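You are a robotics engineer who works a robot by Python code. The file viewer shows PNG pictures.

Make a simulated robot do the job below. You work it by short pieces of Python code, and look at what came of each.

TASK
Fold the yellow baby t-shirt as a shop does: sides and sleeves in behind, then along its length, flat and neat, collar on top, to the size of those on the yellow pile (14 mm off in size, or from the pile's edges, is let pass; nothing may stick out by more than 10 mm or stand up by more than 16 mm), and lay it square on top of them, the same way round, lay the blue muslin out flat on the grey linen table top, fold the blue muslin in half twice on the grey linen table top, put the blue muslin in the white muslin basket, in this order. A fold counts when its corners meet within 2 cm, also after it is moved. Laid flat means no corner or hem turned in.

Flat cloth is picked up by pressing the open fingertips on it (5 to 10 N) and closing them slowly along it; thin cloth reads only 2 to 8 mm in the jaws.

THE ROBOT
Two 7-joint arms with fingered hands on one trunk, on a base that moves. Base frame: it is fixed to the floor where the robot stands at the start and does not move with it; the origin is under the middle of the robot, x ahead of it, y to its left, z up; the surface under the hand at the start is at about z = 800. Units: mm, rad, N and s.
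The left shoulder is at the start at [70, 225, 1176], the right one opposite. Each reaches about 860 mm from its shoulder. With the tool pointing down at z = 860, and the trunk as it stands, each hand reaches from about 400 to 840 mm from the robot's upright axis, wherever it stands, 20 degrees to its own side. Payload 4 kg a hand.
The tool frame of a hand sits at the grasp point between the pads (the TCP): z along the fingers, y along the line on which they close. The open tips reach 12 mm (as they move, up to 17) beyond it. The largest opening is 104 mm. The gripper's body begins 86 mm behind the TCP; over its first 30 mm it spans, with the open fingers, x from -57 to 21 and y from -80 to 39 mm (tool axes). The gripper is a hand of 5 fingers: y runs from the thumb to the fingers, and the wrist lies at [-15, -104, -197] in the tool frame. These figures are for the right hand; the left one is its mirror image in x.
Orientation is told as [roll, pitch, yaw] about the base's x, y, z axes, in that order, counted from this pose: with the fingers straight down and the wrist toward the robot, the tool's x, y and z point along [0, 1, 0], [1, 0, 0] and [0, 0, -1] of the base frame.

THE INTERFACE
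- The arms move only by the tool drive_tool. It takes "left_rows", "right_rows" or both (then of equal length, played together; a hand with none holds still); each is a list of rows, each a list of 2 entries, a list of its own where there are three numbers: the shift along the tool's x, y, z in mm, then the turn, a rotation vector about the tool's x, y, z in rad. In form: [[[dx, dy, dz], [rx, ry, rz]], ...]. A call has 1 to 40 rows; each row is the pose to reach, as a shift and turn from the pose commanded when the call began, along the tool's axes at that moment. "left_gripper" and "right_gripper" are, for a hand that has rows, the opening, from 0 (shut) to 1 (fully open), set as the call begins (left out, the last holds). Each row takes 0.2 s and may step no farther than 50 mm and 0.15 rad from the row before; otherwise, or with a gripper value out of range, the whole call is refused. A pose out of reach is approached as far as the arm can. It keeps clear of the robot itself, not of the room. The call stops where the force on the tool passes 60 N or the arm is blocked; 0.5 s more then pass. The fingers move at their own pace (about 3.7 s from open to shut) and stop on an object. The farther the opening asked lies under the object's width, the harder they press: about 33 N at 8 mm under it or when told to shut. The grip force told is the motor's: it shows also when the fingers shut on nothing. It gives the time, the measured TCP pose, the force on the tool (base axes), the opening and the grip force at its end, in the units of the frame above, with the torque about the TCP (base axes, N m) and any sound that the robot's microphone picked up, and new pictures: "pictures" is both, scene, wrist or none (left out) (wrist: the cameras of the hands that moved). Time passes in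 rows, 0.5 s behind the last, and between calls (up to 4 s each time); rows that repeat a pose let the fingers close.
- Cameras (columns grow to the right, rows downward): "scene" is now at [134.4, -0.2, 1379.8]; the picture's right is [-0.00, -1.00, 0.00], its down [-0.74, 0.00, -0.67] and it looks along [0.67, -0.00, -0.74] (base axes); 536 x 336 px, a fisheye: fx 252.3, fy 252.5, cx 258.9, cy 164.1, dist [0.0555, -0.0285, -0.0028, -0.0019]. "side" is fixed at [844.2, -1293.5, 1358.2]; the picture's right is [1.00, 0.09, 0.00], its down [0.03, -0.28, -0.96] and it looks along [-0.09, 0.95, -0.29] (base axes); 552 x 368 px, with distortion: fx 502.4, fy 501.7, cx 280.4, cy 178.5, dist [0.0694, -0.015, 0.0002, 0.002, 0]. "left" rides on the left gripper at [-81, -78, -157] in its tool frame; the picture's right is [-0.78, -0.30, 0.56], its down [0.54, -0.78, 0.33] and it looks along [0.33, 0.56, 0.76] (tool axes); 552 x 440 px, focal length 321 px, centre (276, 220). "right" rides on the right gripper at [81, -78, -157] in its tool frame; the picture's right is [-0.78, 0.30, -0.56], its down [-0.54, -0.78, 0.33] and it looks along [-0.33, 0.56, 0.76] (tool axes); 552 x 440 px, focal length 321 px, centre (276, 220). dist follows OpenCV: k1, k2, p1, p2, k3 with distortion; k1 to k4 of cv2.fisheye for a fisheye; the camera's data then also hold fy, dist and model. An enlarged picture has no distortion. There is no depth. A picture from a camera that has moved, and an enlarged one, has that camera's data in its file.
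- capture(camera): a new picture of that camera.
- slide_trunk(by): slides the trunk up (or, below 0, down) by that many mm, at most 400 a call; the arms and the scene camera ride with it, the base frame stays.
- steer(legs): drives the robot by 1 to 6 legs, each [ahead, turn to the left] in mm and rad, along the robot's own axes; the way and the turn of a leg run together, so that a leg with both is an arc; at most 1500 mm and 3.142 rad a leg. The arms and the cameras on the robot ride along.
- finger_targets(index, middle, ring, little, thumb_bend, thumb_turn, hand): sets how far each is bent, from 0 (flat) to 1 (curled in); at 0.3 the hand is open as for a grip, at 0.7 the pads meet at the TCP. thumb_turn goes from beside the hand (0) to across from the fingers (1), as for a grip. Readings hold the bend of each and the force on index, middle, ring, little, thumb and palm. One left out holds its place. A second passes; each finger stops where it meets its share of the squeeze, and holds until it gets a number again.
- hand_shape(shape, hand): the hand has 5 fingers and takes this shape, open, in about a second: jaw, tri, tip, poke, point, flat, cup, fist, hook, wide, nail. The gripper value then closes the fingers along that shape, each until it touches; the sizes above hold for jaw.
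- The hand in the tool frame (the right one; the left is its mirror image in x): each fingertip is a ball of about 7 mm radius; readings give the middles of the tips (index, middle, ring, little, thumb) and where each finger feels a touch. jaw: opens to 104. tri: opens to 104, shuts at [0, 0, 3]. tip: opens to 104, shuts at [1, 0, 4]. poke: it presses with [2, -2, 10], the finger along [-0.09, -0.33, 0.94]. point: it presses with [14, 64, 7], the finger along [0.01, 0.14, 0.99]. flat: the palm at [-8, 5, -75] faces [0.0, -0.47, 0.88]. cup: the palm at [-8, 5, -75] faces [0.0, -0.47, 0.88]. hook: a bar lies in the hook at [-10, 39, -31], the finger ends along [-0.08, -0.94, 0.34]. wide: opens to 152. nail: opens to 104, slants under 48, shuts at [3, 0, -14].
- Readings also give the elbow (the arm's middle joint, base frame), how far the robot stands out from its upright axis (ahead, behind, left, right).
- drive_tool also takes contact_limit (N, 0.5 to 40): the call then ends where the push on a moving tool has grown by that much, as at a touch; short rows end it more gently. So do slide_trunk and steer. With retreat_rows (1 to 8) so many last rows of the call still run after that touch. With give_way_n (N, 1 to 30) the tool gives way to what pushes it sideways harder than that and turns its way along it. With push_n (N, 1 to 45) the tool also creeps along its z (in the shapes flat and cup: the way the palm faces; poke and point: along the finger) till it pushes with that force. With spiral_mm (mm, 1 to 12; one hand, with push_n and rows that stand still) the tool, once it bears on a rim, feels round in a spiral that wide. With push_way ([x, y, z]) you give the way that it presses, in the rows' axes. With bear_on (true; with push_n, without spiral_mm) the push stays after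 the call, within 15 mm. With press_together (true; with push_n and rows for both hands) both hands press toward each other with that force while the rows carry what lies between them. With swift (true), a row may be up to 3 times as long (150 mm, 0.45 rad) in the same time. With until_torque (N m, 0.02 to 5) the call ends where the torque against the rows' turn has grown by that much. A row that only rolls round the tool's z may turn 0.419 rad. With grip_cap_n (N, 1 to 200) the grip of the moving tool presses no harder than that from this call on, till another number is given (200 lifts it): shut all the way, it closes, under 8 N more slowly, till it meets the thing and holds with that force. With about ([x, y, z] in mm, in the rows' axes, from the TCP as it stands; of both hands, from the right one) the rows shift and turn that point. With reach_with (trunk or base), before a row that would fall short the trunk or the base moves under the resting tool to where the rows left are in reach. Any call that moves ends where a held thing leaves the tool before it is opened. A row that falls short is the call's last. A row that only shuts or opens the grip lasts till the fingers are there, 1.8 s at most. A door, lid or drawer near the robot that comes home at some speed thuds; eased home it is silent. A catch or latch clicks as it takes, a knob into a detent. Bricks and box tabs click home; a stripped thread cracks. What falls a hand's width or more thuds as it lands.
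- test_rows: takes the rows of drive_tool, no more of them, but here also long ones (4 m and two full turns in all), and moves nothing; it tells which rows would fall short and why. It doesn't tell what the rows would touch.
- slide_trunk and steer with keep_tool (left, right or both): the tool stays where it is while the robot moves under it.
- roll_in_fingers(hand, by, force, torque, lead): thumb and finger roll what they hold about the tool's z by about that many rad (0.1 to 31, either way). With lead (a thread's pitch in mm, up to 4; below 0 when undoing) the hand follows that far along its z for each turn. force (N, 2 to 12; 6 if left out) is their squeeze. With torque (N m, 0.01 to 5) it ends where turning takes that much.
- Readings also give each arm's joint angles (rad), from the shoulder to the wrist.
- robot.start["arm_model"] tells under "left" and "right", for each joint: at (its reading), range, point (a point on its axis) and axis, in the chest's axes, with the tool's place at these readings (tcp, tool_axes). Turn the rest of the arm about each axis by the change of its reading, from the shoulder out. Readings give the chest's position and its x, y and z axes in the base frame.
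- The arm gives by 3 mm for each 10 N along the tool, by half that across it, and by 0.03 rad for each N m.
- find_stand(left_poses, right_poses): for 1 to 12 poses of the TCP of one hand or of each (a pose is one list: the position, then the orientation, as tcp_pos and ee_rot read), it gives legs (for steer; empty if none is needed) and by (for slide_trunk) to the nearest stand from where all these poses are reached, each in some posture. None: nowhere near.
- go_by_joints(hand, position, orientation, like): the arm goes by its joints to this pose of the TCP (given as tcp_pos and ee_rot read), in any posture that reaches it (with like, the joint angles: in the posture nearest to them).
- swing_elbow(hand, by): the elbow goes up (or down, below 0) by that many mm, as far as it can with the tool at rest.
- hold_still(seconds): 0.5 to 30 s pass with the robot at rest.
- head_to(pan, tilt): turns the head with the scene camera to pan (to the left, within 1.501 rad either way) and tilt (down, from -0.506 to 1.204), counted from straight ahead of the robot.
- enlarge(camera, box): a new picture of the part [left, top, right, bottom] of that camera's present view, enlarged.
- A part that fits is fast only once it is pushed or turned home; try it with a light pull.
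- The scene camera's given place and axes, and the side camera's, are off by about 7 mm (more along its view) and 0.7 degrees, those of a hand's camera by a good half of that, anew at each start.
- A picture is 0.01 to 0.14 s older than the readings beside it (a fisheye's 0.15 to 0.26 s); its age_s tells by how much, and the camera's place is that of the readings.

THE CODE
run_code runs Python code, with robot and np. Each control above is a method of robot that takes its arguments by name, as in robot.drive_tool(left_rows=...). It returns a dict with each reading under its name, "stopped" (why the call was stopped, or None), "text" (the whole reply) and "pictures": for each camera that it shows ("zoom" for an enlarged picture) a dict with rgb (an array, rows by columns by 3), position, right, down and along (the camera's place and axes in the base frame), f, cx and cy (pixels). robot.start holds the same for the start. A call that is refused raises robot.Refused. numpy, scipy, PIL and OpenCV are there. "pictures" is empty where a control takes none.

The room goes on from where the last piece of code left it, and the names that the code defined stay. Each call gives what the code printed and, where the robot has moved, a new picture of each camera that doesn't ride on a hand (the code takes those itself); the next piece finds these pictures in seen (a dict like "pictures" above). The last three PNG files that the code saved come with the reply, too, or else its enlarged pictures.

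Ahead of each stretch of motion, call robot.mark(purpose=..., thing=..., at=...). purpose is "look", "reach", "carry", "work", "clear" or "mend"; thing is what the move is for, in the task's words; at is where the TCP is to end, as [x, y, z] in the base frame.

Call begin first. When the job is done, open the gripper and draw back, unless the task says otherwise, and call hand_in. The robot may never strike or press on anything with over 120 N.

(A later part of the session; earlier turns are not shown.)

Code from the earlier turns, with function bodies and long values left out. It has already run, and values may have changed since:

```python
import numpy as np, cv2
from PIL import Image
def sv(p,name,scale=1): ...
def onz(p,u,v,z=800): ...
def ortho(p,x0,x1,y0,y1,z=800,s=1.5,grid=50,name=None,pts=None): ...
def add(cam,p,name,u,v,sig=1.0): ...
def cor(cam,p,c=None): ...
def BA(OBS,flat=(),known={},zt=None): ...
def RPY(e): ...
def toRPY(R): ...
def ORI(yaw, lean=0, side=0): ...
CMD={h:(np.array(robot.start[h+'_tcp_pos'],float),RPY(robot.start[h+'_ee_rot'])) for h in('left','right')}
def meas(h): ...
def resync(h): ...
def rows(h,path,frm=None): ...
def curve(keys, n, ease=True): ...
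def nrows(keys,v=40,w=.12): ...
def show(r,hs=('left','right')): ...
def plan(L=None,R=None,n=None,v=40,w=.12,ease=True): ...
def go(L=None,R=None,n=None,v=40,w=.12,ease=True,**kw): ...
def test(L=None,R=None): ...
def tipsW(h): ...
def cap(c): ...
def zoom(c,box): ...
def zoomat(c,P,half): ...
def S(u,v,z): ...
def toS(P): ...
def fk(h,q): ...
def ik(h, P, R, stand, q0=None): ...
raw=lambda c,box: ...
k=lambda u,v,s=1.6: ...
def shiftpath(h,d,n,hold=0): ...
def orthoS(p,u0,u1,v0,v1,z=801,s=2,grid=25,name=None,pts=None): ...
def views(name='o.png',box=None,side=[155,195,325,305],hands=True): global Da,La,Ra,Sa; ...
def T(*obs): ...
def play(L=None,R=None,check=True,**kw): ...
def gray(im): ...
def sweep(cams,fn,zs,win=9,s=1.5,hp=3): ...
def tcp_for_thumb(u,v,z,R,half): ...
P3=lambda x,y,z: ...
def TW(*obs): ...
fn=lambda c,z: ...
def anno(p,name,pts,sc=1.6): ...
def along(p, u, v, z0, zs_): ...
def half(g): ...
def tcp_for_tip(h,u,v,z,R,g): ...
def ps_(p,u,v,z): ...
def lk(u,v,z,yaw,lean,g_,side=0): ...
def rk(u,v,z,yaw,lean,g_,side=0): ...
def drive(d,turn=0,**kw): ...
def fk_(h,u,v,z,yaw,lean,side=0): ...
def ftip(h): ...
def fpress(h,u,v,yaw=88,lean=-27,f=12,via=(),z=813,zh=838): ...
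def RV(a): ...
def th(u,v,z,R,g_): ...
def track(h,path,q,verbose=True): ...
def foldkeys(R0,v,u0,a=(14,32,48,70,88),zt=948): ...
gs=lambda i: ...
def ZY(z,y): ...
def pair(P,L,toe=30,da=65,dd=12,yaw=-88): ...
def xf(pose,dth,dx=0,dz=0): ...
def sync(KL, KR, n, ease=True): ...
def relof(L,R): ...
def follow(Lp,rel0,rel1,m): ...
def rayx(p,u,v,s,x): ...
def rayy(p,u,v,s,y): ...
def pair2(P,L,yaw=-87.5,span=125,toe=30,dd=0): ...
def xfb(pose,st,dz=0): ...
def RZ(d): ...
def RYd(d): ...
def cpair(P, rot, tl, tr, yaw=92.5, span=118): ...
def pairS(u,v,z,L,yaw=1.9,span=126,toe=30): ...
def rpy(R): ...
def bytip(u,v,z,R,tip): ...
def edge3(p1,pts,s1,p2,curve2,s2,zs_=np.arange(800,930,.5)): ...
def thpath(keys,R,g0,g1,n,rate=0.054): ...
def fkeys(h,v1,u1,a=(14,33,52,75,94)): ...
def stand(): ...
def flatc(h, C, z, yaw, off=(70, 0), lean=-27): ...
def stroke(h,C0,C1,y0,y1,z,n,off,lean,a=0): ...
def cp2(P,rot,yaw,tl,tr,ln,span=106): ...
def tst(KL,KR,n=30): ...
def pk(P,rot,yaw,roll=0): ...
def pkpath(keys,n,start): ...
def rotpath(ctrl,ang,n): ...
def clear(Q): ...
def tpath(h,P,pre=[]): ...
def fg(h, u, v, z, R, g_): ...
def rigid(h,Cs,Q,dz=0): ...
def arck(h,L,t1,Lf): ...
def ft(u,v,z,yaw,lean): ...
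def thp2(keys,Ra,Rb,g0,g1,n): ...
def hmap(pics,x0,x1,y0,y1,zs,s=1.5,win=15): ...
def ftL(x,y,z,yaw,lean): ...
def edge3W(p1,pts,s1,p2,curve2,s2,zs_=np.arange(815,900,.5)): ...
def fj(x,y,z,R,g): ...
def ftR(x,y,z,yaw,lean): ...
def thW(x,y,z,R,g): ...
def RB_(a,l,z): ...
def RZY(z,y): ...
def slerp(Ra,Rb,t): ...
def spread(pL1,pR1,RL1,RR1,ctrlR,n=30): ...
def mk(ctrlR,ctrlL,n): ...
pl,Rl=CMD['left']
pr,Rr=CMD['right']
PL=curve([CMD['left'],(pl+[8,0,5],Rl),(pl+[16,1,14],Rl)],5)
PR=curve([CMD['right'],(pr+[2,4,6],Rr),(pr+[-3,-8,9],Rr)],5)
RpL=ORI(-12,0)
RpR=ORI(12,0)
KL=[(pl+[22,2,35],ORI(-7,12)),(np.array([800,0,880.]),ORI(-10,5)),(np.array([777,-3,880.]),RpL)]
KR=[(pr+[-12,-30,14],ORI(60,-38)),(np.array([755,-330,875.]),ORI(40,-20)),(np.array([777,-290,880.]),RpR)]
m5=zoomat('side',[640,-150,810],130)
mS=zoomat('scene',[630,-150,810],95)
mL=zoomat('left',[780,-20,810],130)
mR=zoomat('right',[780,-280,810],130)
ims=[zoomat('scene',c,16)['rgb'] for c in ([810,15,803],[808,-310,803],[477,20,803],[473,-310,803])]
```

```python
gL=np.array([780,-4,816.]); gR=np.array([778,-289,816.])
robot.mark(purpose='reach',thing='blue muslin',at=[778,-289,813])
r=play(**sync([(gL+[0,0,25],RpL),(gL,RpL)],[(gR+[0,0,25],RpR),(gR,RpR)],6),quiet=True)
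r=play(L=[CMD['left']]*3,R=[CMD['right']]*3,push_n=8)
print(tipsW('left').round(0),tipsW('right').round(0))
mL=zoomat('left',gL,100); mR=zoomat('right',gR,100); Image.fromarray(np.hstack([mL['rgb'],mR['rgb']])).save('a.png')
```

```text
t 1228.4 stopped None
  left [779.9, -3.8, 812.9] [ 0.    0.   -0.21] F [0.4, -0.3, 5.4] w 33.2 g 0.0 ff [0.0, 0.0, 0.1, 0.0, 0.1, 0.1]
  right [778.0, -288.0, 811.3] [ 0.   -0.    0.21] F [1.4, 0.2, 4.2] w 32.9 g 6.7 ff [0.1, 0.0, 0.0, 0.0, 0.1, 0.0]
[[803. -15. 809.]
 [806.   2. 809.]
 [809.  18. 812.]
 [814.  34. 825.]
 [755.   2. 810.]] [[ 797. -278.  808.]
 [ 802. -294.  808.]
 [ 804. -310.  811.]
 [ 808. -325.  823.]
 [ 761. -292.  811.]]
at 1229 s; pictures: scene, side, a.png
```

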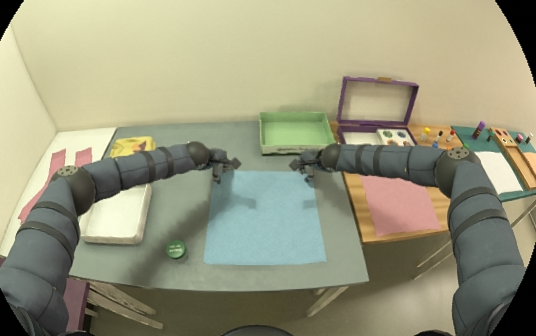

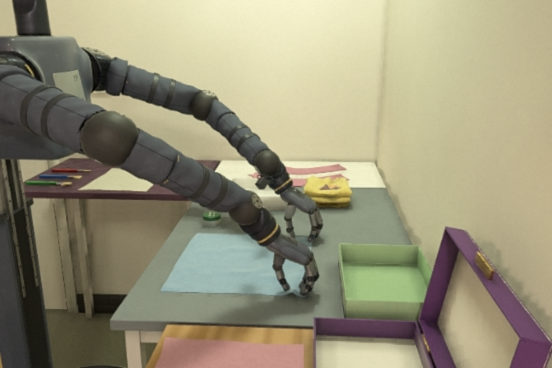

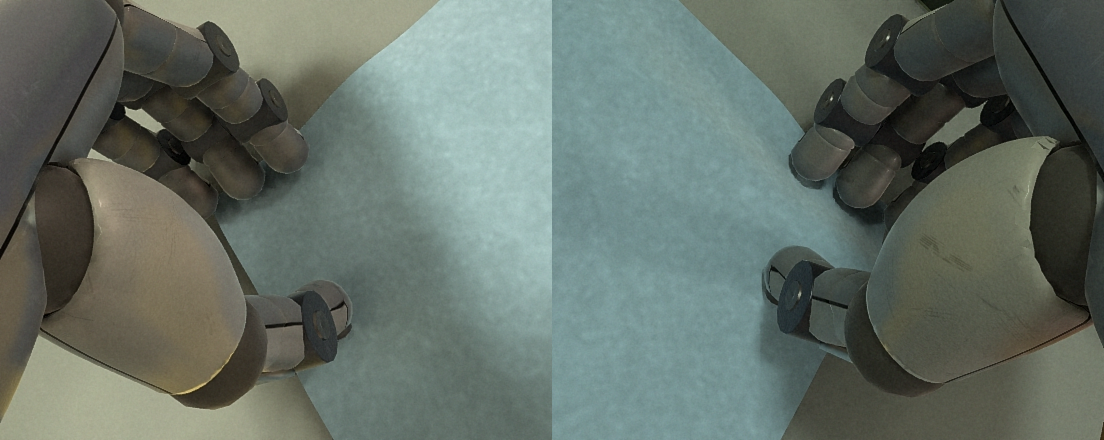

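```python
robot.mark(purpose='reach',thing='blue muslin',at=[768,-290,812])
r=play(L=shiftpath('left',-13*RpL[:,1],5,3),R=shiftpath('right',-9*RpR[:,1],5,3),lg=0,rg=0,push_n=8,grip_cap_n=12)
print(tipsW('left').round(0),tipsW('right').round(0))
mL=zoomat('left',CMD['left'][0],80); mR=zoomat('right',CMD['right'][0],80); Image.fromarray(np.hstack([mL['rgb'],mR['rgb']])).save('a.png')
sv(zoomat('side',[770,-290,815],28),'c.png',1.5)
mS=zoomat('scene',[630,-150,810],95); ortho(mS,400,860,-380,80,803,1.9,50,'b.png');
```

```text
t 1231.1 stopped None
  left [767.9, -2.5, 813.8] [ 0.   -0.   -0.21] F [1.6, -1.5, 8.6] w 0.0 g 11.8 ff [0.1, 0.0, 0.1, 0.0, 0.0, 0.0]
  right [770.7, -288.9, 811.1] [ 0.   -0.01  0.21] F [2.5, 0.7, 8.6] w 10.5 g 11.4 ff [0.1, 0.1, 0.0, 0.1, 0.0, 0.0]
[[772. -10. 809.]
 [775.   8. 809.]
 [773.  23. 814.]
 [777.  39. 826.]
 [759.   1. 810.]] [[ 780. -281.  809.]
 [ 783. -297.  808.]
 [ 783. -314.  811.]
 [ 788. -328.  822.]
 [ 767. -289.  811.]]
at 1231 s; pictures: scene, side, a.png, c.png, b.png
```

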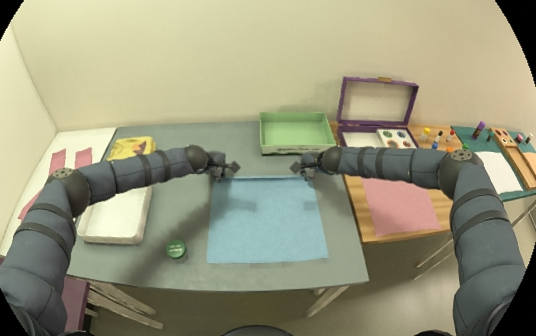

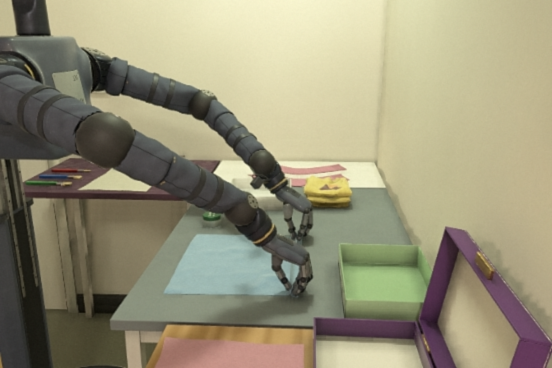

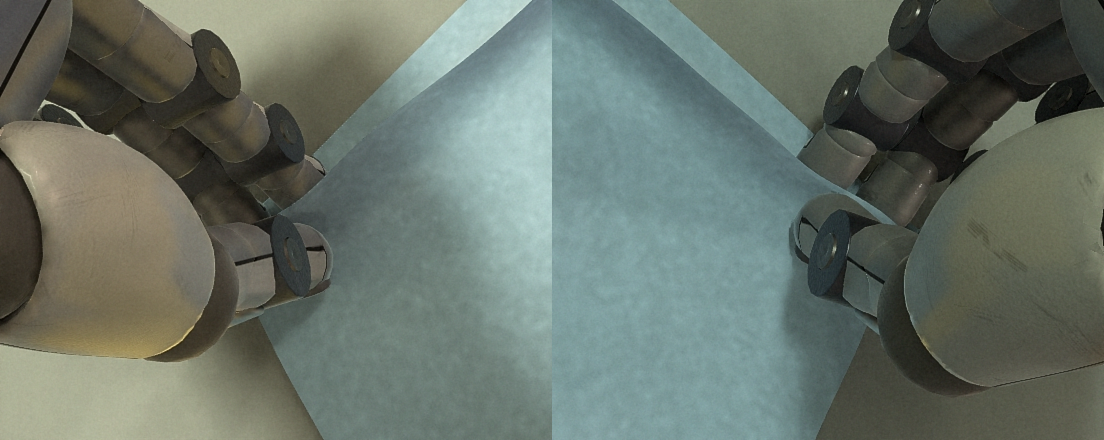

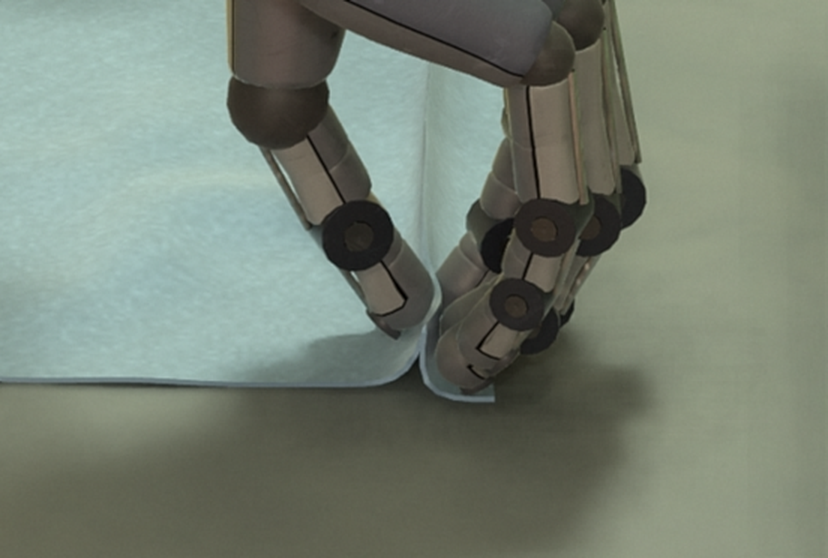

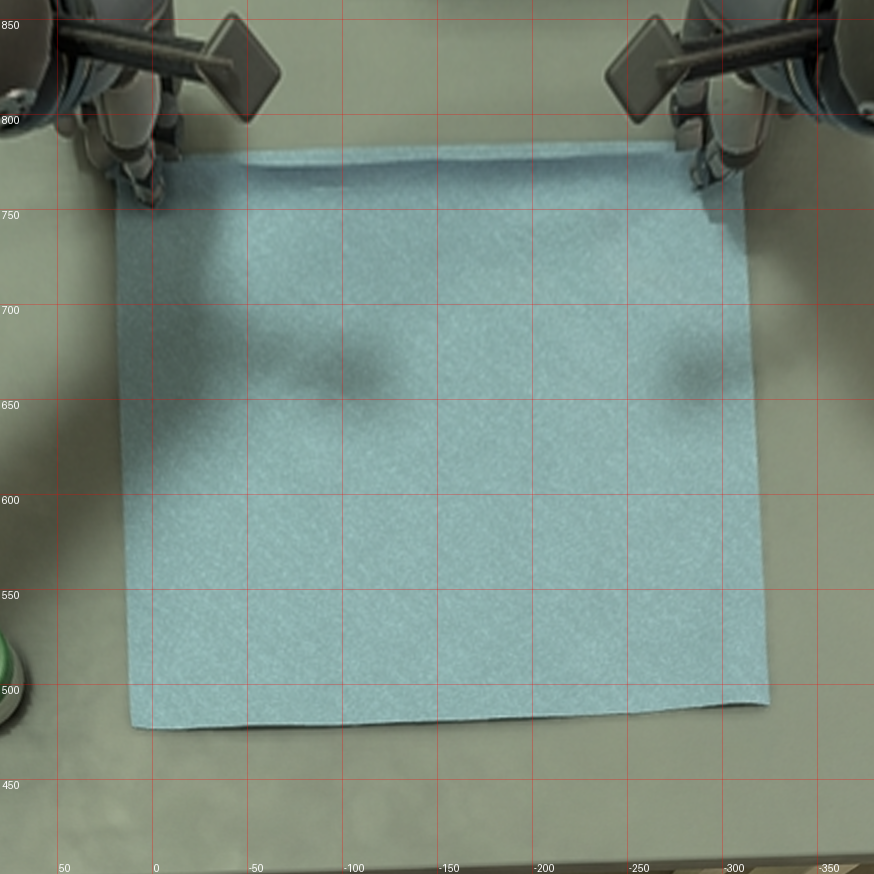

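```python
def arc(p0,p1,H,R0_,R1_,n,t1=1.0):
    s=np.arange(1,n+1)/n; s=0.5*s+0.5*(0.5-0.5*np.cos(np.pi*s)); out=[]
    for t in s*t1:
        a=0.35*t+0.65*(0.5-0.5*np.cos(np.pi*t)); p=p0+(p1-p0)*a+np.array([0,0,H*np.sin(np.pi*t)])
        out.append((p,slerp(R0_,R1_,min(1,t*1.15))))
    return out
ReL=ORI(-10,-45); ReR=ORI(14,-45)
eL=np.array([516.5,-7.5,821])-3.5*ReL[:,2]; eR=np.array([531,-300.4,821])-3.5*ReR[:,2]
sL=np.r_[meas('left')[0][:2],814]; sR=np.r_[meas('right')[0][:2],813]
PL=arc(sL,eL+[3,0,14],88,RpL,ReL,22); PR=arc(sR,eR+[3,0,14],88,RpR,ReR,22)
print(eL,eR,[round(float(np.linalg.norm(a[0]-b[0]))) for a,b in zip(PL,PR)][::4])
robot.mark(purpose='work',thing='blue muslin',at=eR.round().tolist())
r=play(L=PL,R=PR)
mL=zoomat('left',[510,-20,815],120); mR=zoomat('right',[520,-290,815],120); Image.fromarray(np.hstack([mL['rgb'],mR['rgb']])).save('a.png')
sv(zoomat('side',[570,-250,815],65),'c.png',1.5)
mS=zoomat('scene',[570,-150,810],100); ortho(mS,420,720,-380,80,803,1.9,50,'b.png');
```

```text
[514.06272516  -7.07024269 823.47487373] [ 528.59864059 -300.99872615  823.47487373] [286, 287, 289, 292, 293, 294]
t 1236.1 stopped None
  left [516.4, -5.8, 837.3] [-0.01 -0.78 -0.17] F [0.2, -3.1, 2.1] w 0.0 g 11.8 ff [0.1, 0.0, 0.0, 0.1, 0.0, 0.0]
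  right [529.7, -300.4, 836.3] [-0.   -0.77  0.25] F [-0.1, 4.2, 0.2] w 6.6 g 11.8 ff [0.0, 0.0, 0.0, 0.0, 0.0, 0.0]
at 1236 s; pictures: scene, side, a.png, c.png, b.png
```

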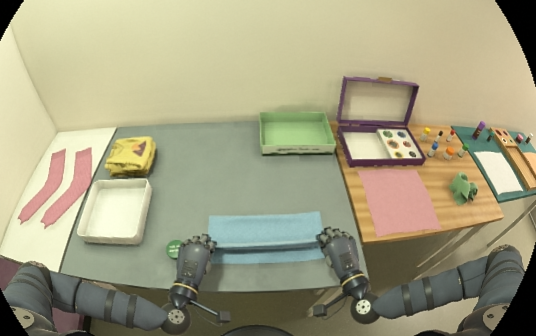

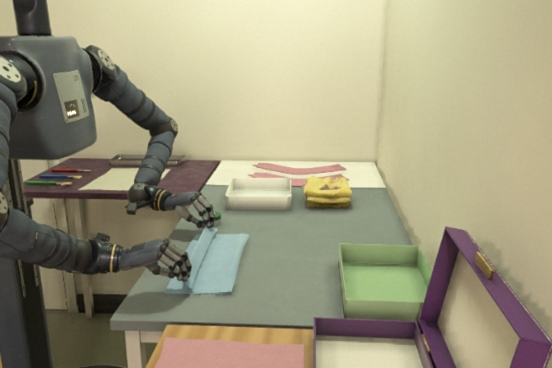

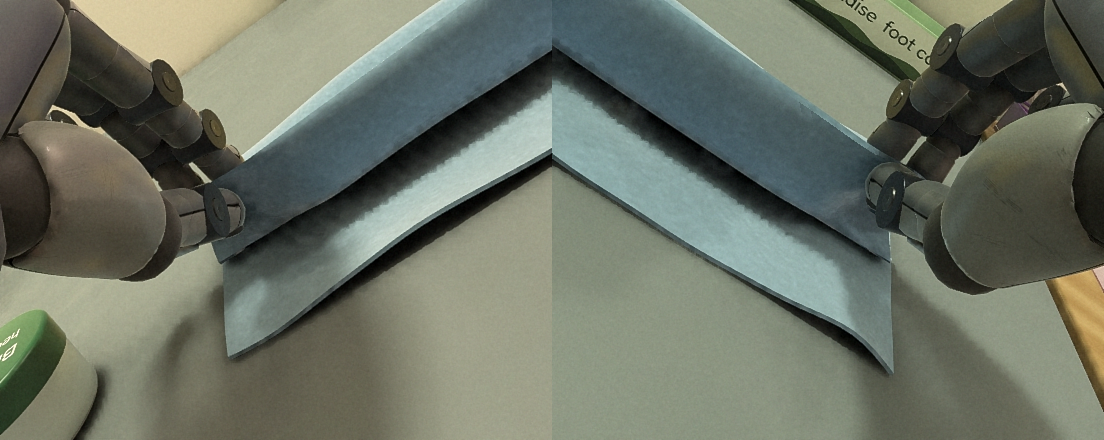

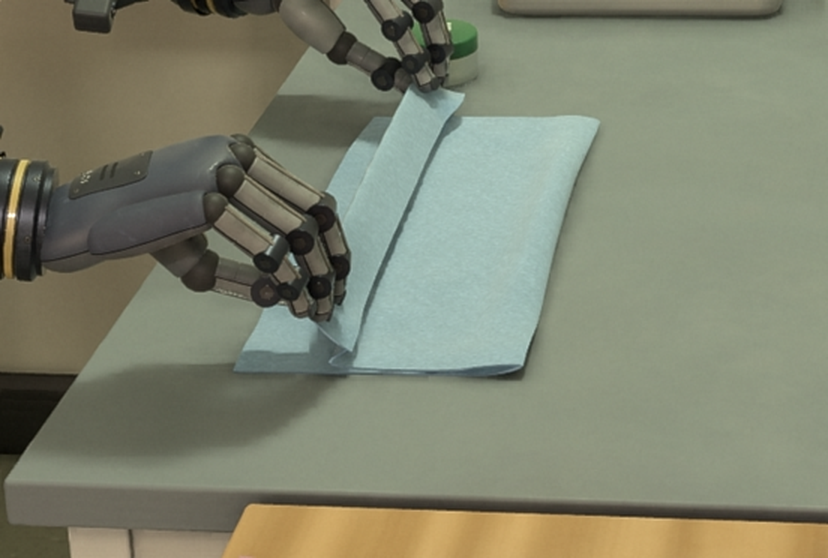

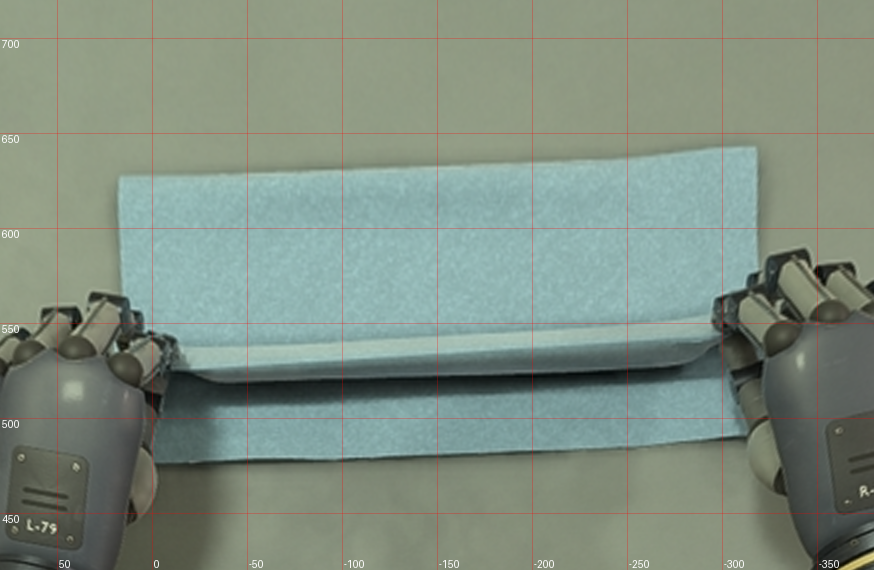

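```python
def pair(xl,z,dxr=14.): return (np.array([xl,-9.5+(xl-516)*.038,z]),ReL),(np.array([xl+dxr,-297.5+(xl-516)*.038,z]),ReR)
ks=[pair(530,868),pair(562,872),pair(580,845),pair(566,826),pair(536,824)]
robot.mark(purpose='work',thing='blue muslin',at=ks[-1][1][0].round().tolist())
r=play(**sync([a for a,b in ks],[b for a,b in ks],16))
mL=zoomat('left',[510,-20,815],120); mR=zoomat('right',[520,-290,815],120); Image.fromarray(np.hstack([mL['rgb'],mR['rgb']])).save('a.png')
sv(zoomat('side',[570,-280,815],55),'c.png',1.5)
mS=zoomat('scene',[570,-150,810],100); ortho(mS,420,720,-380,80,803,1.9,50,'b.png');
```

```text
t 1239.6 stopped None
  left [535.8, -7.0, 823.5] [-0.   -0.78 -0.17] F [0.4, -2.0, 3.1] w 0.0 g 11.4 ff [0.0, 0.0, 0.0, 0.0, 0.0, 0.0]
  right [548.6, -297.0, 822.1] [-0.01 -0.77  0.25] F [0.7, -1.5, -1.2] w 6.6 g 11.5 ff [0.0, 0.0, 0.0, 0.0, 0.0, 0.0]
at 1240 s; pictures: scene, side, a.png, c.png, b.png
```

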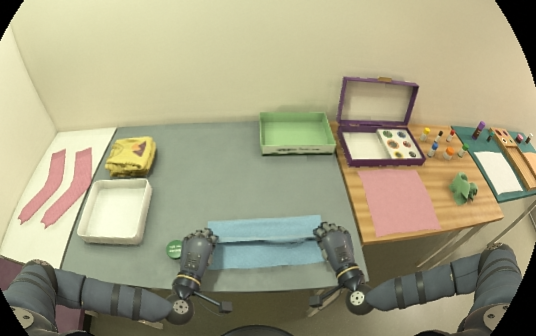

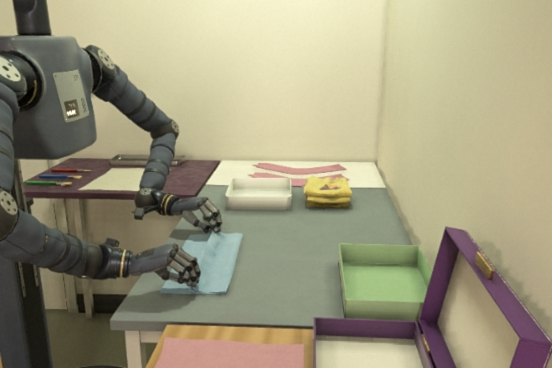

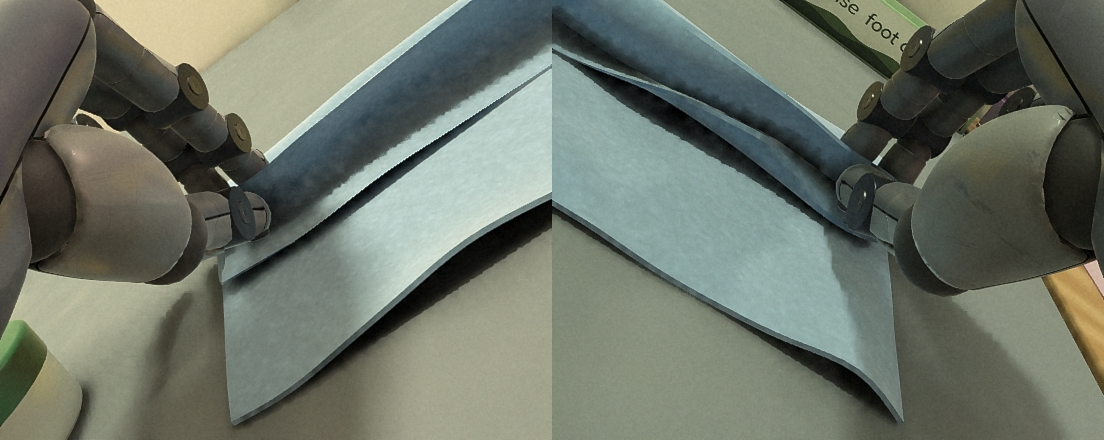

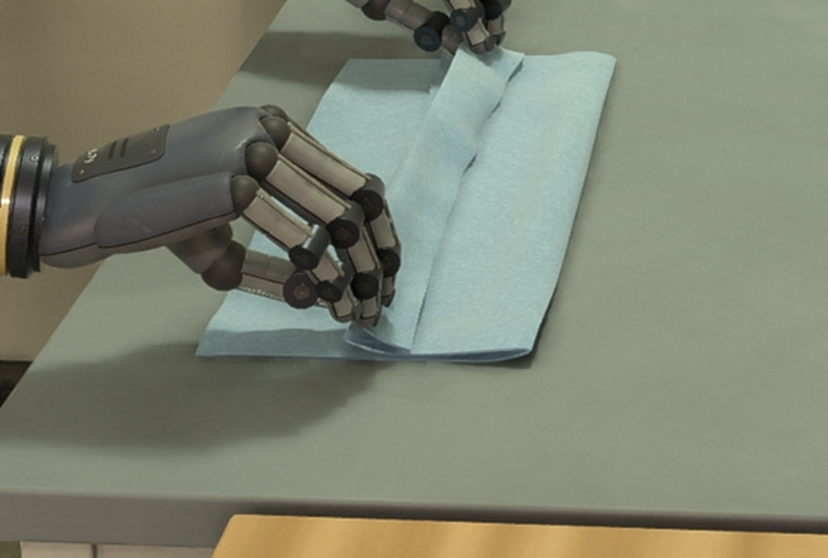

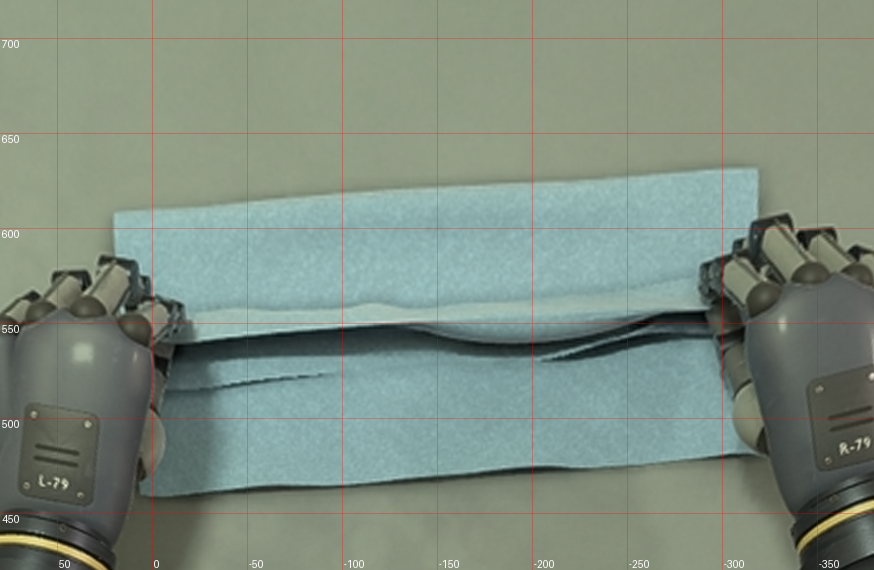

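```python
A_=onz(mL,233,427,802); C_=onz(mR,903-552,422,802); print(A_,C_)
ev_=(A_-C_)/np.linalg.norm(A_-C_); eu_=np.array([ev_[1],-ev_[0],0]); ang=np.degrees(np.arctan2(eu_[1],eu_[0])); print(ang,np.linalg.norm(A_-C_))
def cp(s,h,lean=-45):
    Rl=ORI(ang-12,lean); Rr=ORI(ang+12,lean); mid=(A_+C_)/2
    return ((mid+eu_*s+ev_*145.5+[0,0,h]-3.5*Rl[:,2],Rl),(mid+eu_*(s+4)-ev_*142+[0,0,h]-3.5*Rr[:,2],Rr))
print(cp(77,19)[0][0],cp(77,19)[1][0])
ks=[cp(95,60,-42),cp(135,122,-35),cp(165,132,-32),cp(172,122,-33)]
robot.mark(purpose='mend',thing='blue muslin',at=ks[-1][1][0].round().tolist())
r=play(**sync([a for a,b in ks],[b for a,b in ks],13))
sv(zoomat('side',[570,-220,850],75),'c.png',1.5)
mS=zoomat('scene',[570,-150,810],100); ortho(mS,420,720,-380,80,803,1.9,50,'b.png');
```

```text
[458.69053659   3.73645436 802.        ] [ 483.50278984 -325.00319429  802.        ]
4.316324513528879 329.6746949773281
[534.47487481  -9.41990855 823.47487373] [ 560.17904951 -296.82962121  823.47487373]
t 1242.7 stopped None
  left [629.8, -0.6, 925.5] [-0.   -0.57 -0.13] F [-0.6, -0.7, 2.8] w 0.0 g 12.9 ff [0.1, 0.1, 0.0, 0.0, 0.0, 0.0]
  right [655.9, -290.1, 923.7] [-0.   -0.56  0.29] F [1.1, -1.0, -1.7] w 6.6 g 12.1 ff [0.1, 0.0, 0.1, 0.1, 0.1, 0.0]
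at 1243 s; pictures: scene, side, c.png, b.png
```

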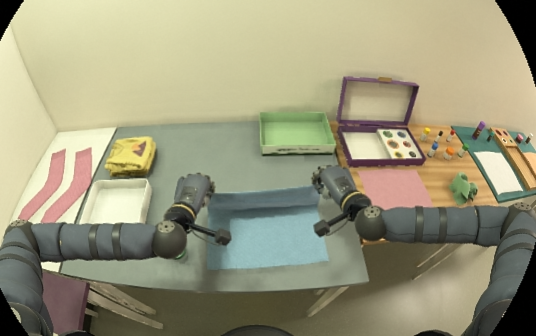

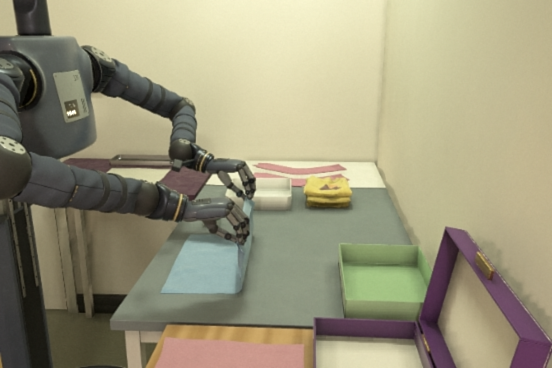

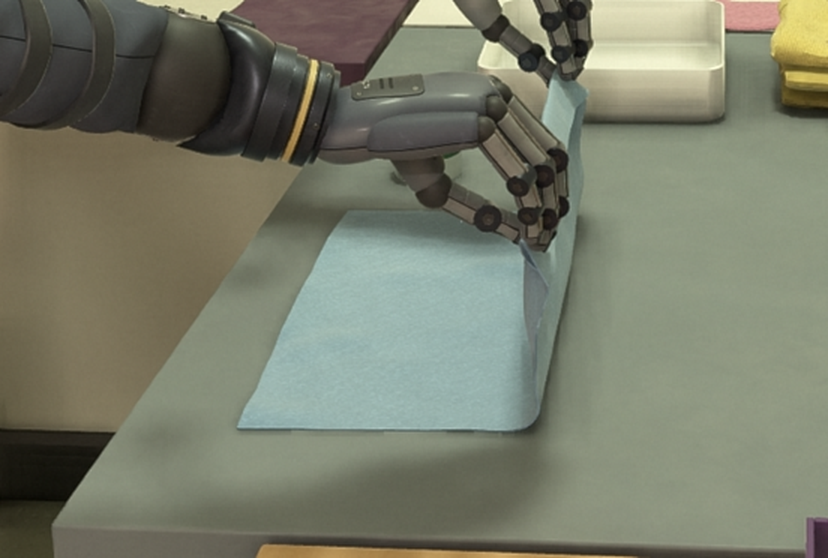

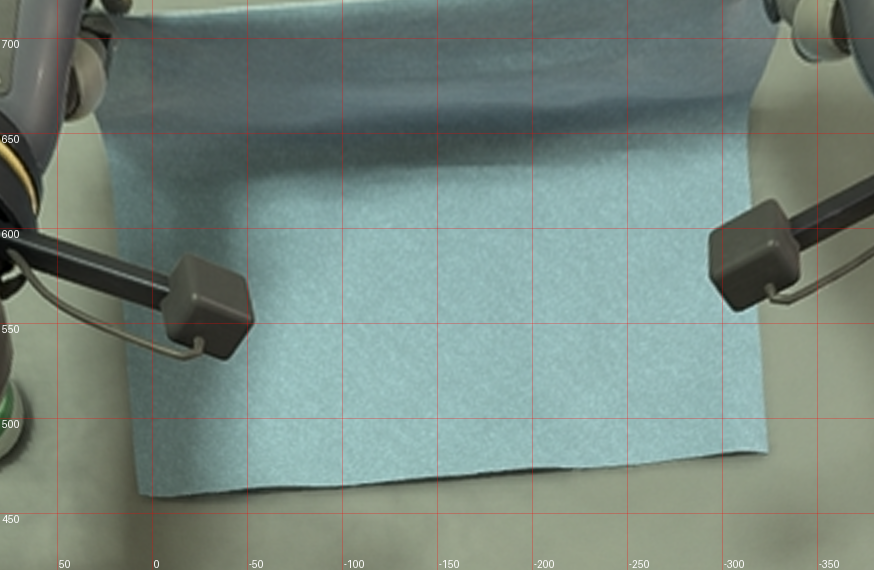

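```python
ks=[cp(145,98,-36),cp(100,56,-42),cp(61,22,-45)]
robot.mark(purpose='work',thing='blue muslin',at=ks[-1][1][0].round().tolist())
r=play(**sync([a for a,b in ks],[b for a,b in ks],12))
def look3(c=(560,-150,810)):
    global mL,mR,mS
    mL=zoomat('left',CMD['left'][0]+[-10,0,-10],120); mR=zoomat('right',CMD['right'][0]+[-10,0,-10],120); Image.fromarray(np.hstack([mL['rgb'],mR['rgb']])).save('a.png')
    sv(zoomat('side',[570,-280,815],55),'c.png',1.5)
    mS=zoomat('scene',c,100); ortho(mS,420,720,-380,80,803,1.9,50,'b.png')
look3()
```

```text
t 1246.2 stopped None
  left [518.0, -8.6, 825.6] [-0.   -0.78 -0.13] F [0.1, -0.6, 2.4] w 0.0 g 11.7 ff [0.0, 0.1, 0.1, 0.1, 0.0, 0.0]
  right [542.6, -298.5, 824.1] [-0.01 -0.77  0.29] F [-0.2, -0.4, -1.8] w 6.6 g 12.0 ff [0.0, 0.0, 0.0, 0.0, 0.0, 0.1]
at 1246 s; pictures: scene, side, a.png, c.png, b.png
```

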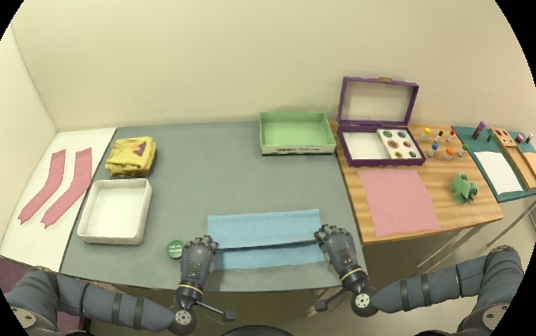

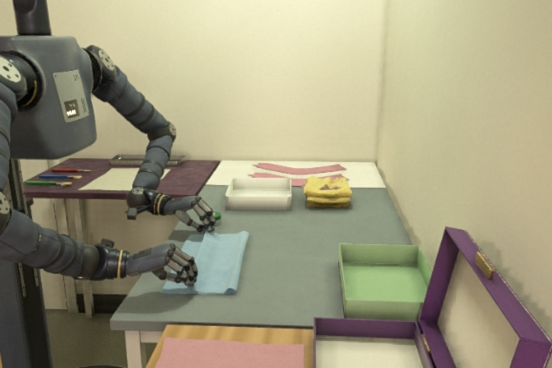

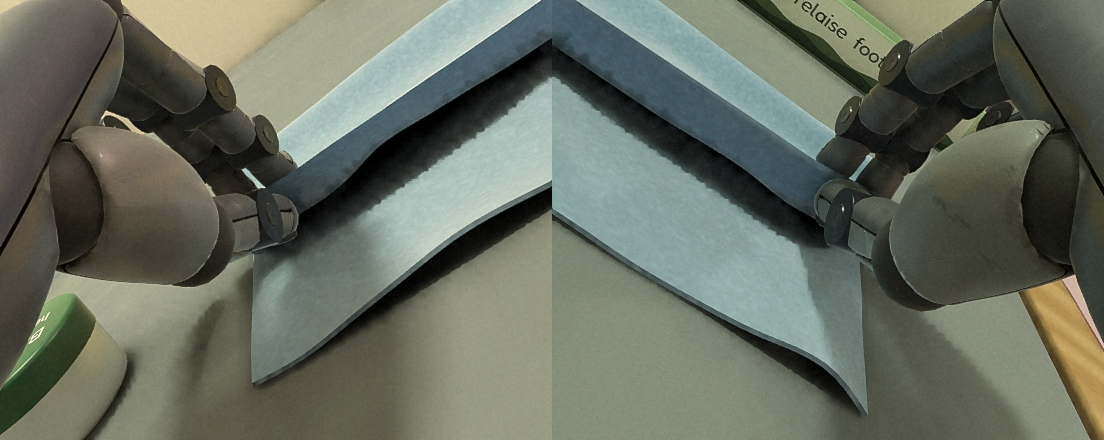

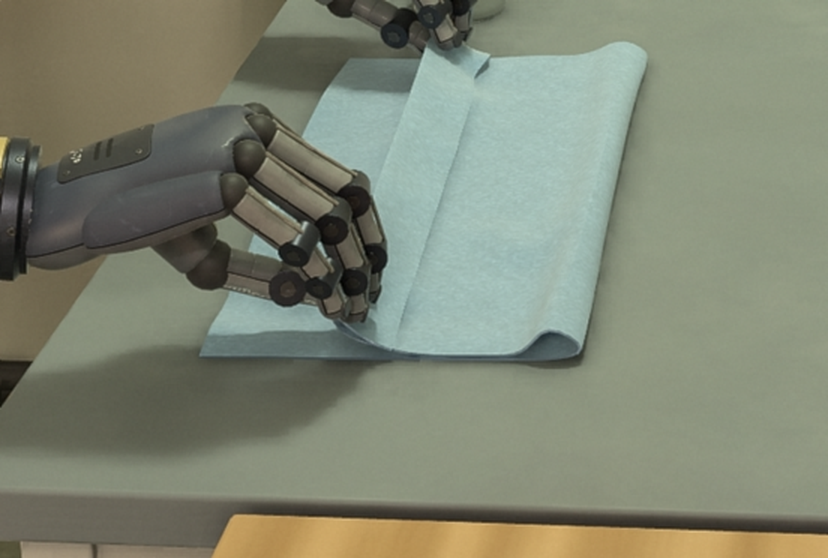

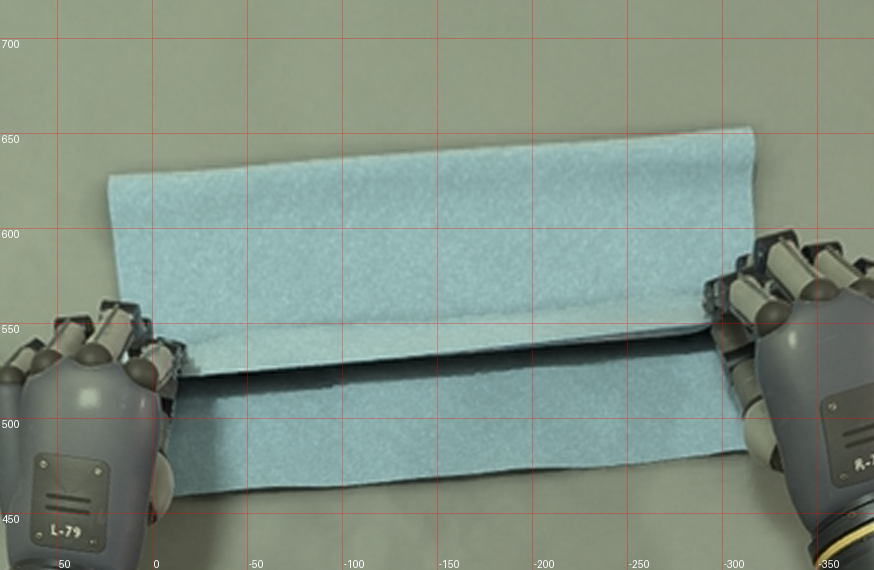

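```python
a,b=cp(52,21,-45)
robot.mark(purpose='work',thing='blue muslin',at=b[0].round().tolist())
r=play(**sync([a],[b],3),quiet=True)
g_=.42; d_=half(g_)-7.5
r=play(L=shiftpath('left',d_*a[1][:,1]+[0,0,1],6,1),R=shiftpath('right',d_*b[1][:,1]+[0,0,1],6,1),lg=g_,rg=g_)
print(tipsW('left')[4],tipsW('right')[4])
look3()
```

```text
t 1248.8 stopped None
  left [524.9, -11.3, 840.6] [-0.   -0.78 -0.13] F [-1.0, -1.3, 1.0] w 43.0 g 0.0 ff [0.1, 0.1, 0.0, 0.0, 0.0, 0.0]
  right [549.3, -295.1, 840.1] [-0.01 -0.77  0.29] F [0.0, -1.1, -1.6] w 43.8 g 0.1 ff [0.0, 0.0, 0.1, 0.1, 0.1, 0.1]
[505.8663112   -8.64289229 817.21371194] [ 530.312149   -301.3084465   817.00959709]
at 1249 s; pictures: scene, side, a.png, c.png, b.png
```

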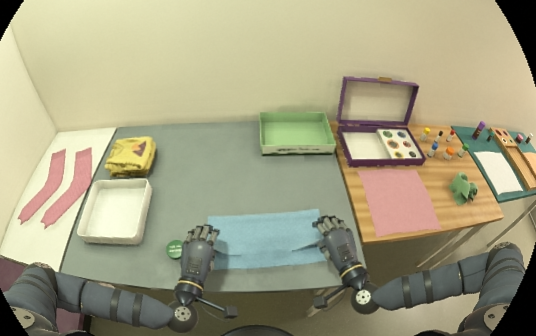

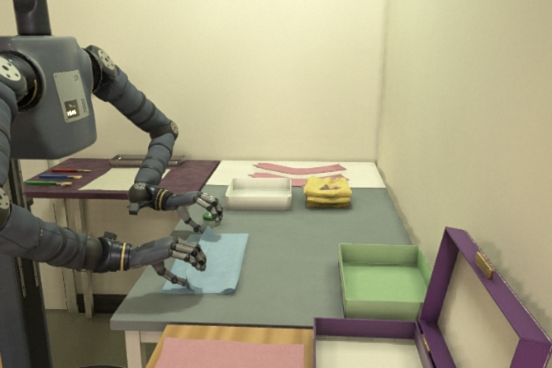

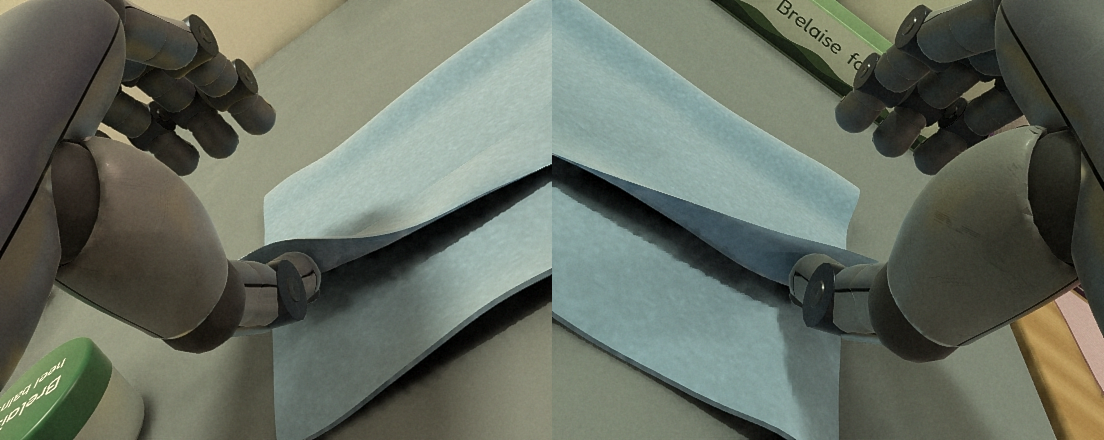

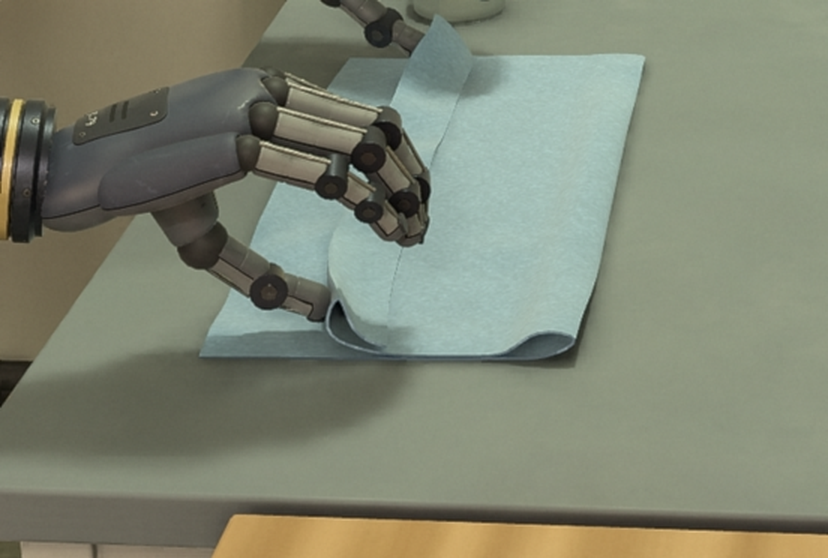

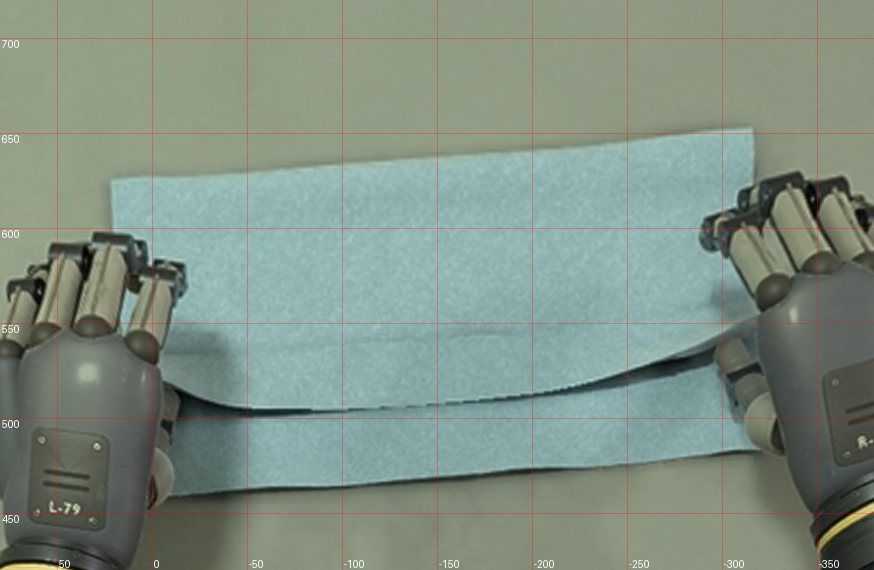

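```python
def fp(s,v,z,side,lean,g,toe=8):
    R=ORI(ang+(-toe if side=='left' else toe),lean); mid=(A_+C_)/2; q=mid+eu_*s+ev_*v; q[2]=z
    return (q-R@np.array([2.6 if side=='left' else -2.6,half(g),3.5]),R)
KL=[fp(100,143,846,'left',-15,g_),fp(102,142,816,'left',14,g_)]; KR=[fp(100,-141,846,'right',-15,g_),fp(102,-140,816,'right',14,g_)]
for K_ in (KL,KR): print([(p+R@[0,-half(g_),2]).round(0) for p,R in K_])
PP=sync(KL,KR,10)
PL=PP['L']+[fp(s,142,815,'left',14,g_) for s in np.linspace(96,12,11)]; PR=PP['R']+[fp(s,-140,814.5,'right',14,g_) for s in np.linspace(96,12,11)]
test(L=PL,R=PR);
```

```text
[array([503.,  -9., 832.]), array([505., -10., 832.])]
[array([ 525., -303.,  832.]), array([ 528., -302.,  832.])]
every row is in reach
left fingertips at the last pose, as now bent (base frame): [[471.0, -25.0, 814.0], [472.0, -8.0, 814.0], [474.0, 9.0, 818.0], [480.0, 24.0, 829.0], [414.0, -15.0, 830.0]]
right fingertips at the last pose, as now bent (base frame): [[490.0, -292.0, 813.0], [494.0, -308.0, 813.0], [498.0, -325.0, 817.0], [506.0, -338.0, 828.0], [436.0, -309.0, 829.0]]
at 1249 s; pictures: scene, side
```

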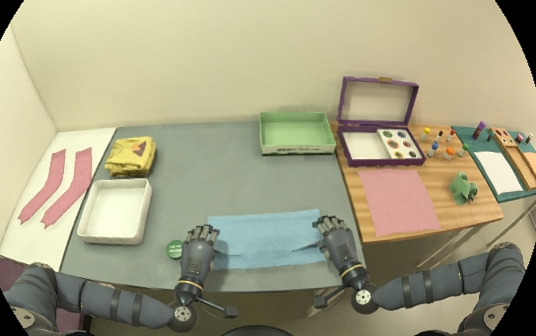

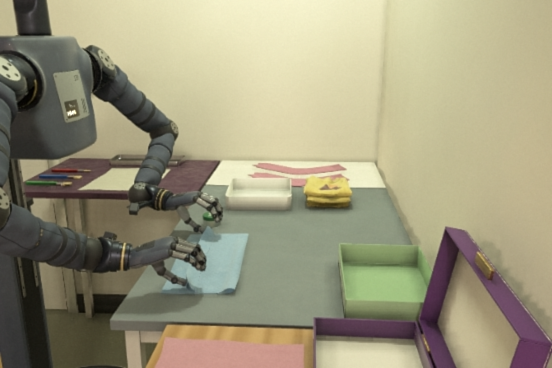

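```python
KL=[fp(96,143,846,'left',-15,g_),fp(100,142,816,'left',14,g_)]; KR=[fp(96,-141,846,'right',-15,g_),fp(100,-140,815.5,'right',14,g_)]
PP=sync(KL,KR,10)
ss=[96,89,81,72,63,54,46,41]
PL=PP['L']+[fp(s,142,814.5,'left',14,g_) for s in ss]; PR=PP['R']+[fp(s,-140,814.5,'right',14,g_) for s in ss]
robot.mark(purpose='mend',thing='blue muslin',at=PR[-1][0].round().tolist())
r=play(L=PL,R=PR); print(tipsW('left')[:2].round(0),tipsW('right')[:2].round(0))
look3()
```

```text
t 1252.8 stopped None
  left [473.8, -14.3, 823.9] [-0.    0.24 -0.07] F [2.1, 0.1, 0.6] w 43.0 g 0.1 ff [0.0, 0.1, 0.0, 0.0, 0.1, 0.0]
  right [494.0, -300.5, 823.8] [-0.    0.26  0.21] F [-0.5, 0.0, 0.8] w 43.8 g 0.0 ff [0.0, 0.1, 0.0, 0.0, 0.0, 0.0]
[[501. -22. 813.]
 [502.  -5. 813.]] [[ 520. -289.  813.]
 [ 523. -305.  813.]]
at 1253 s; pictures: scene, side, a.png, c.png, b.png
```

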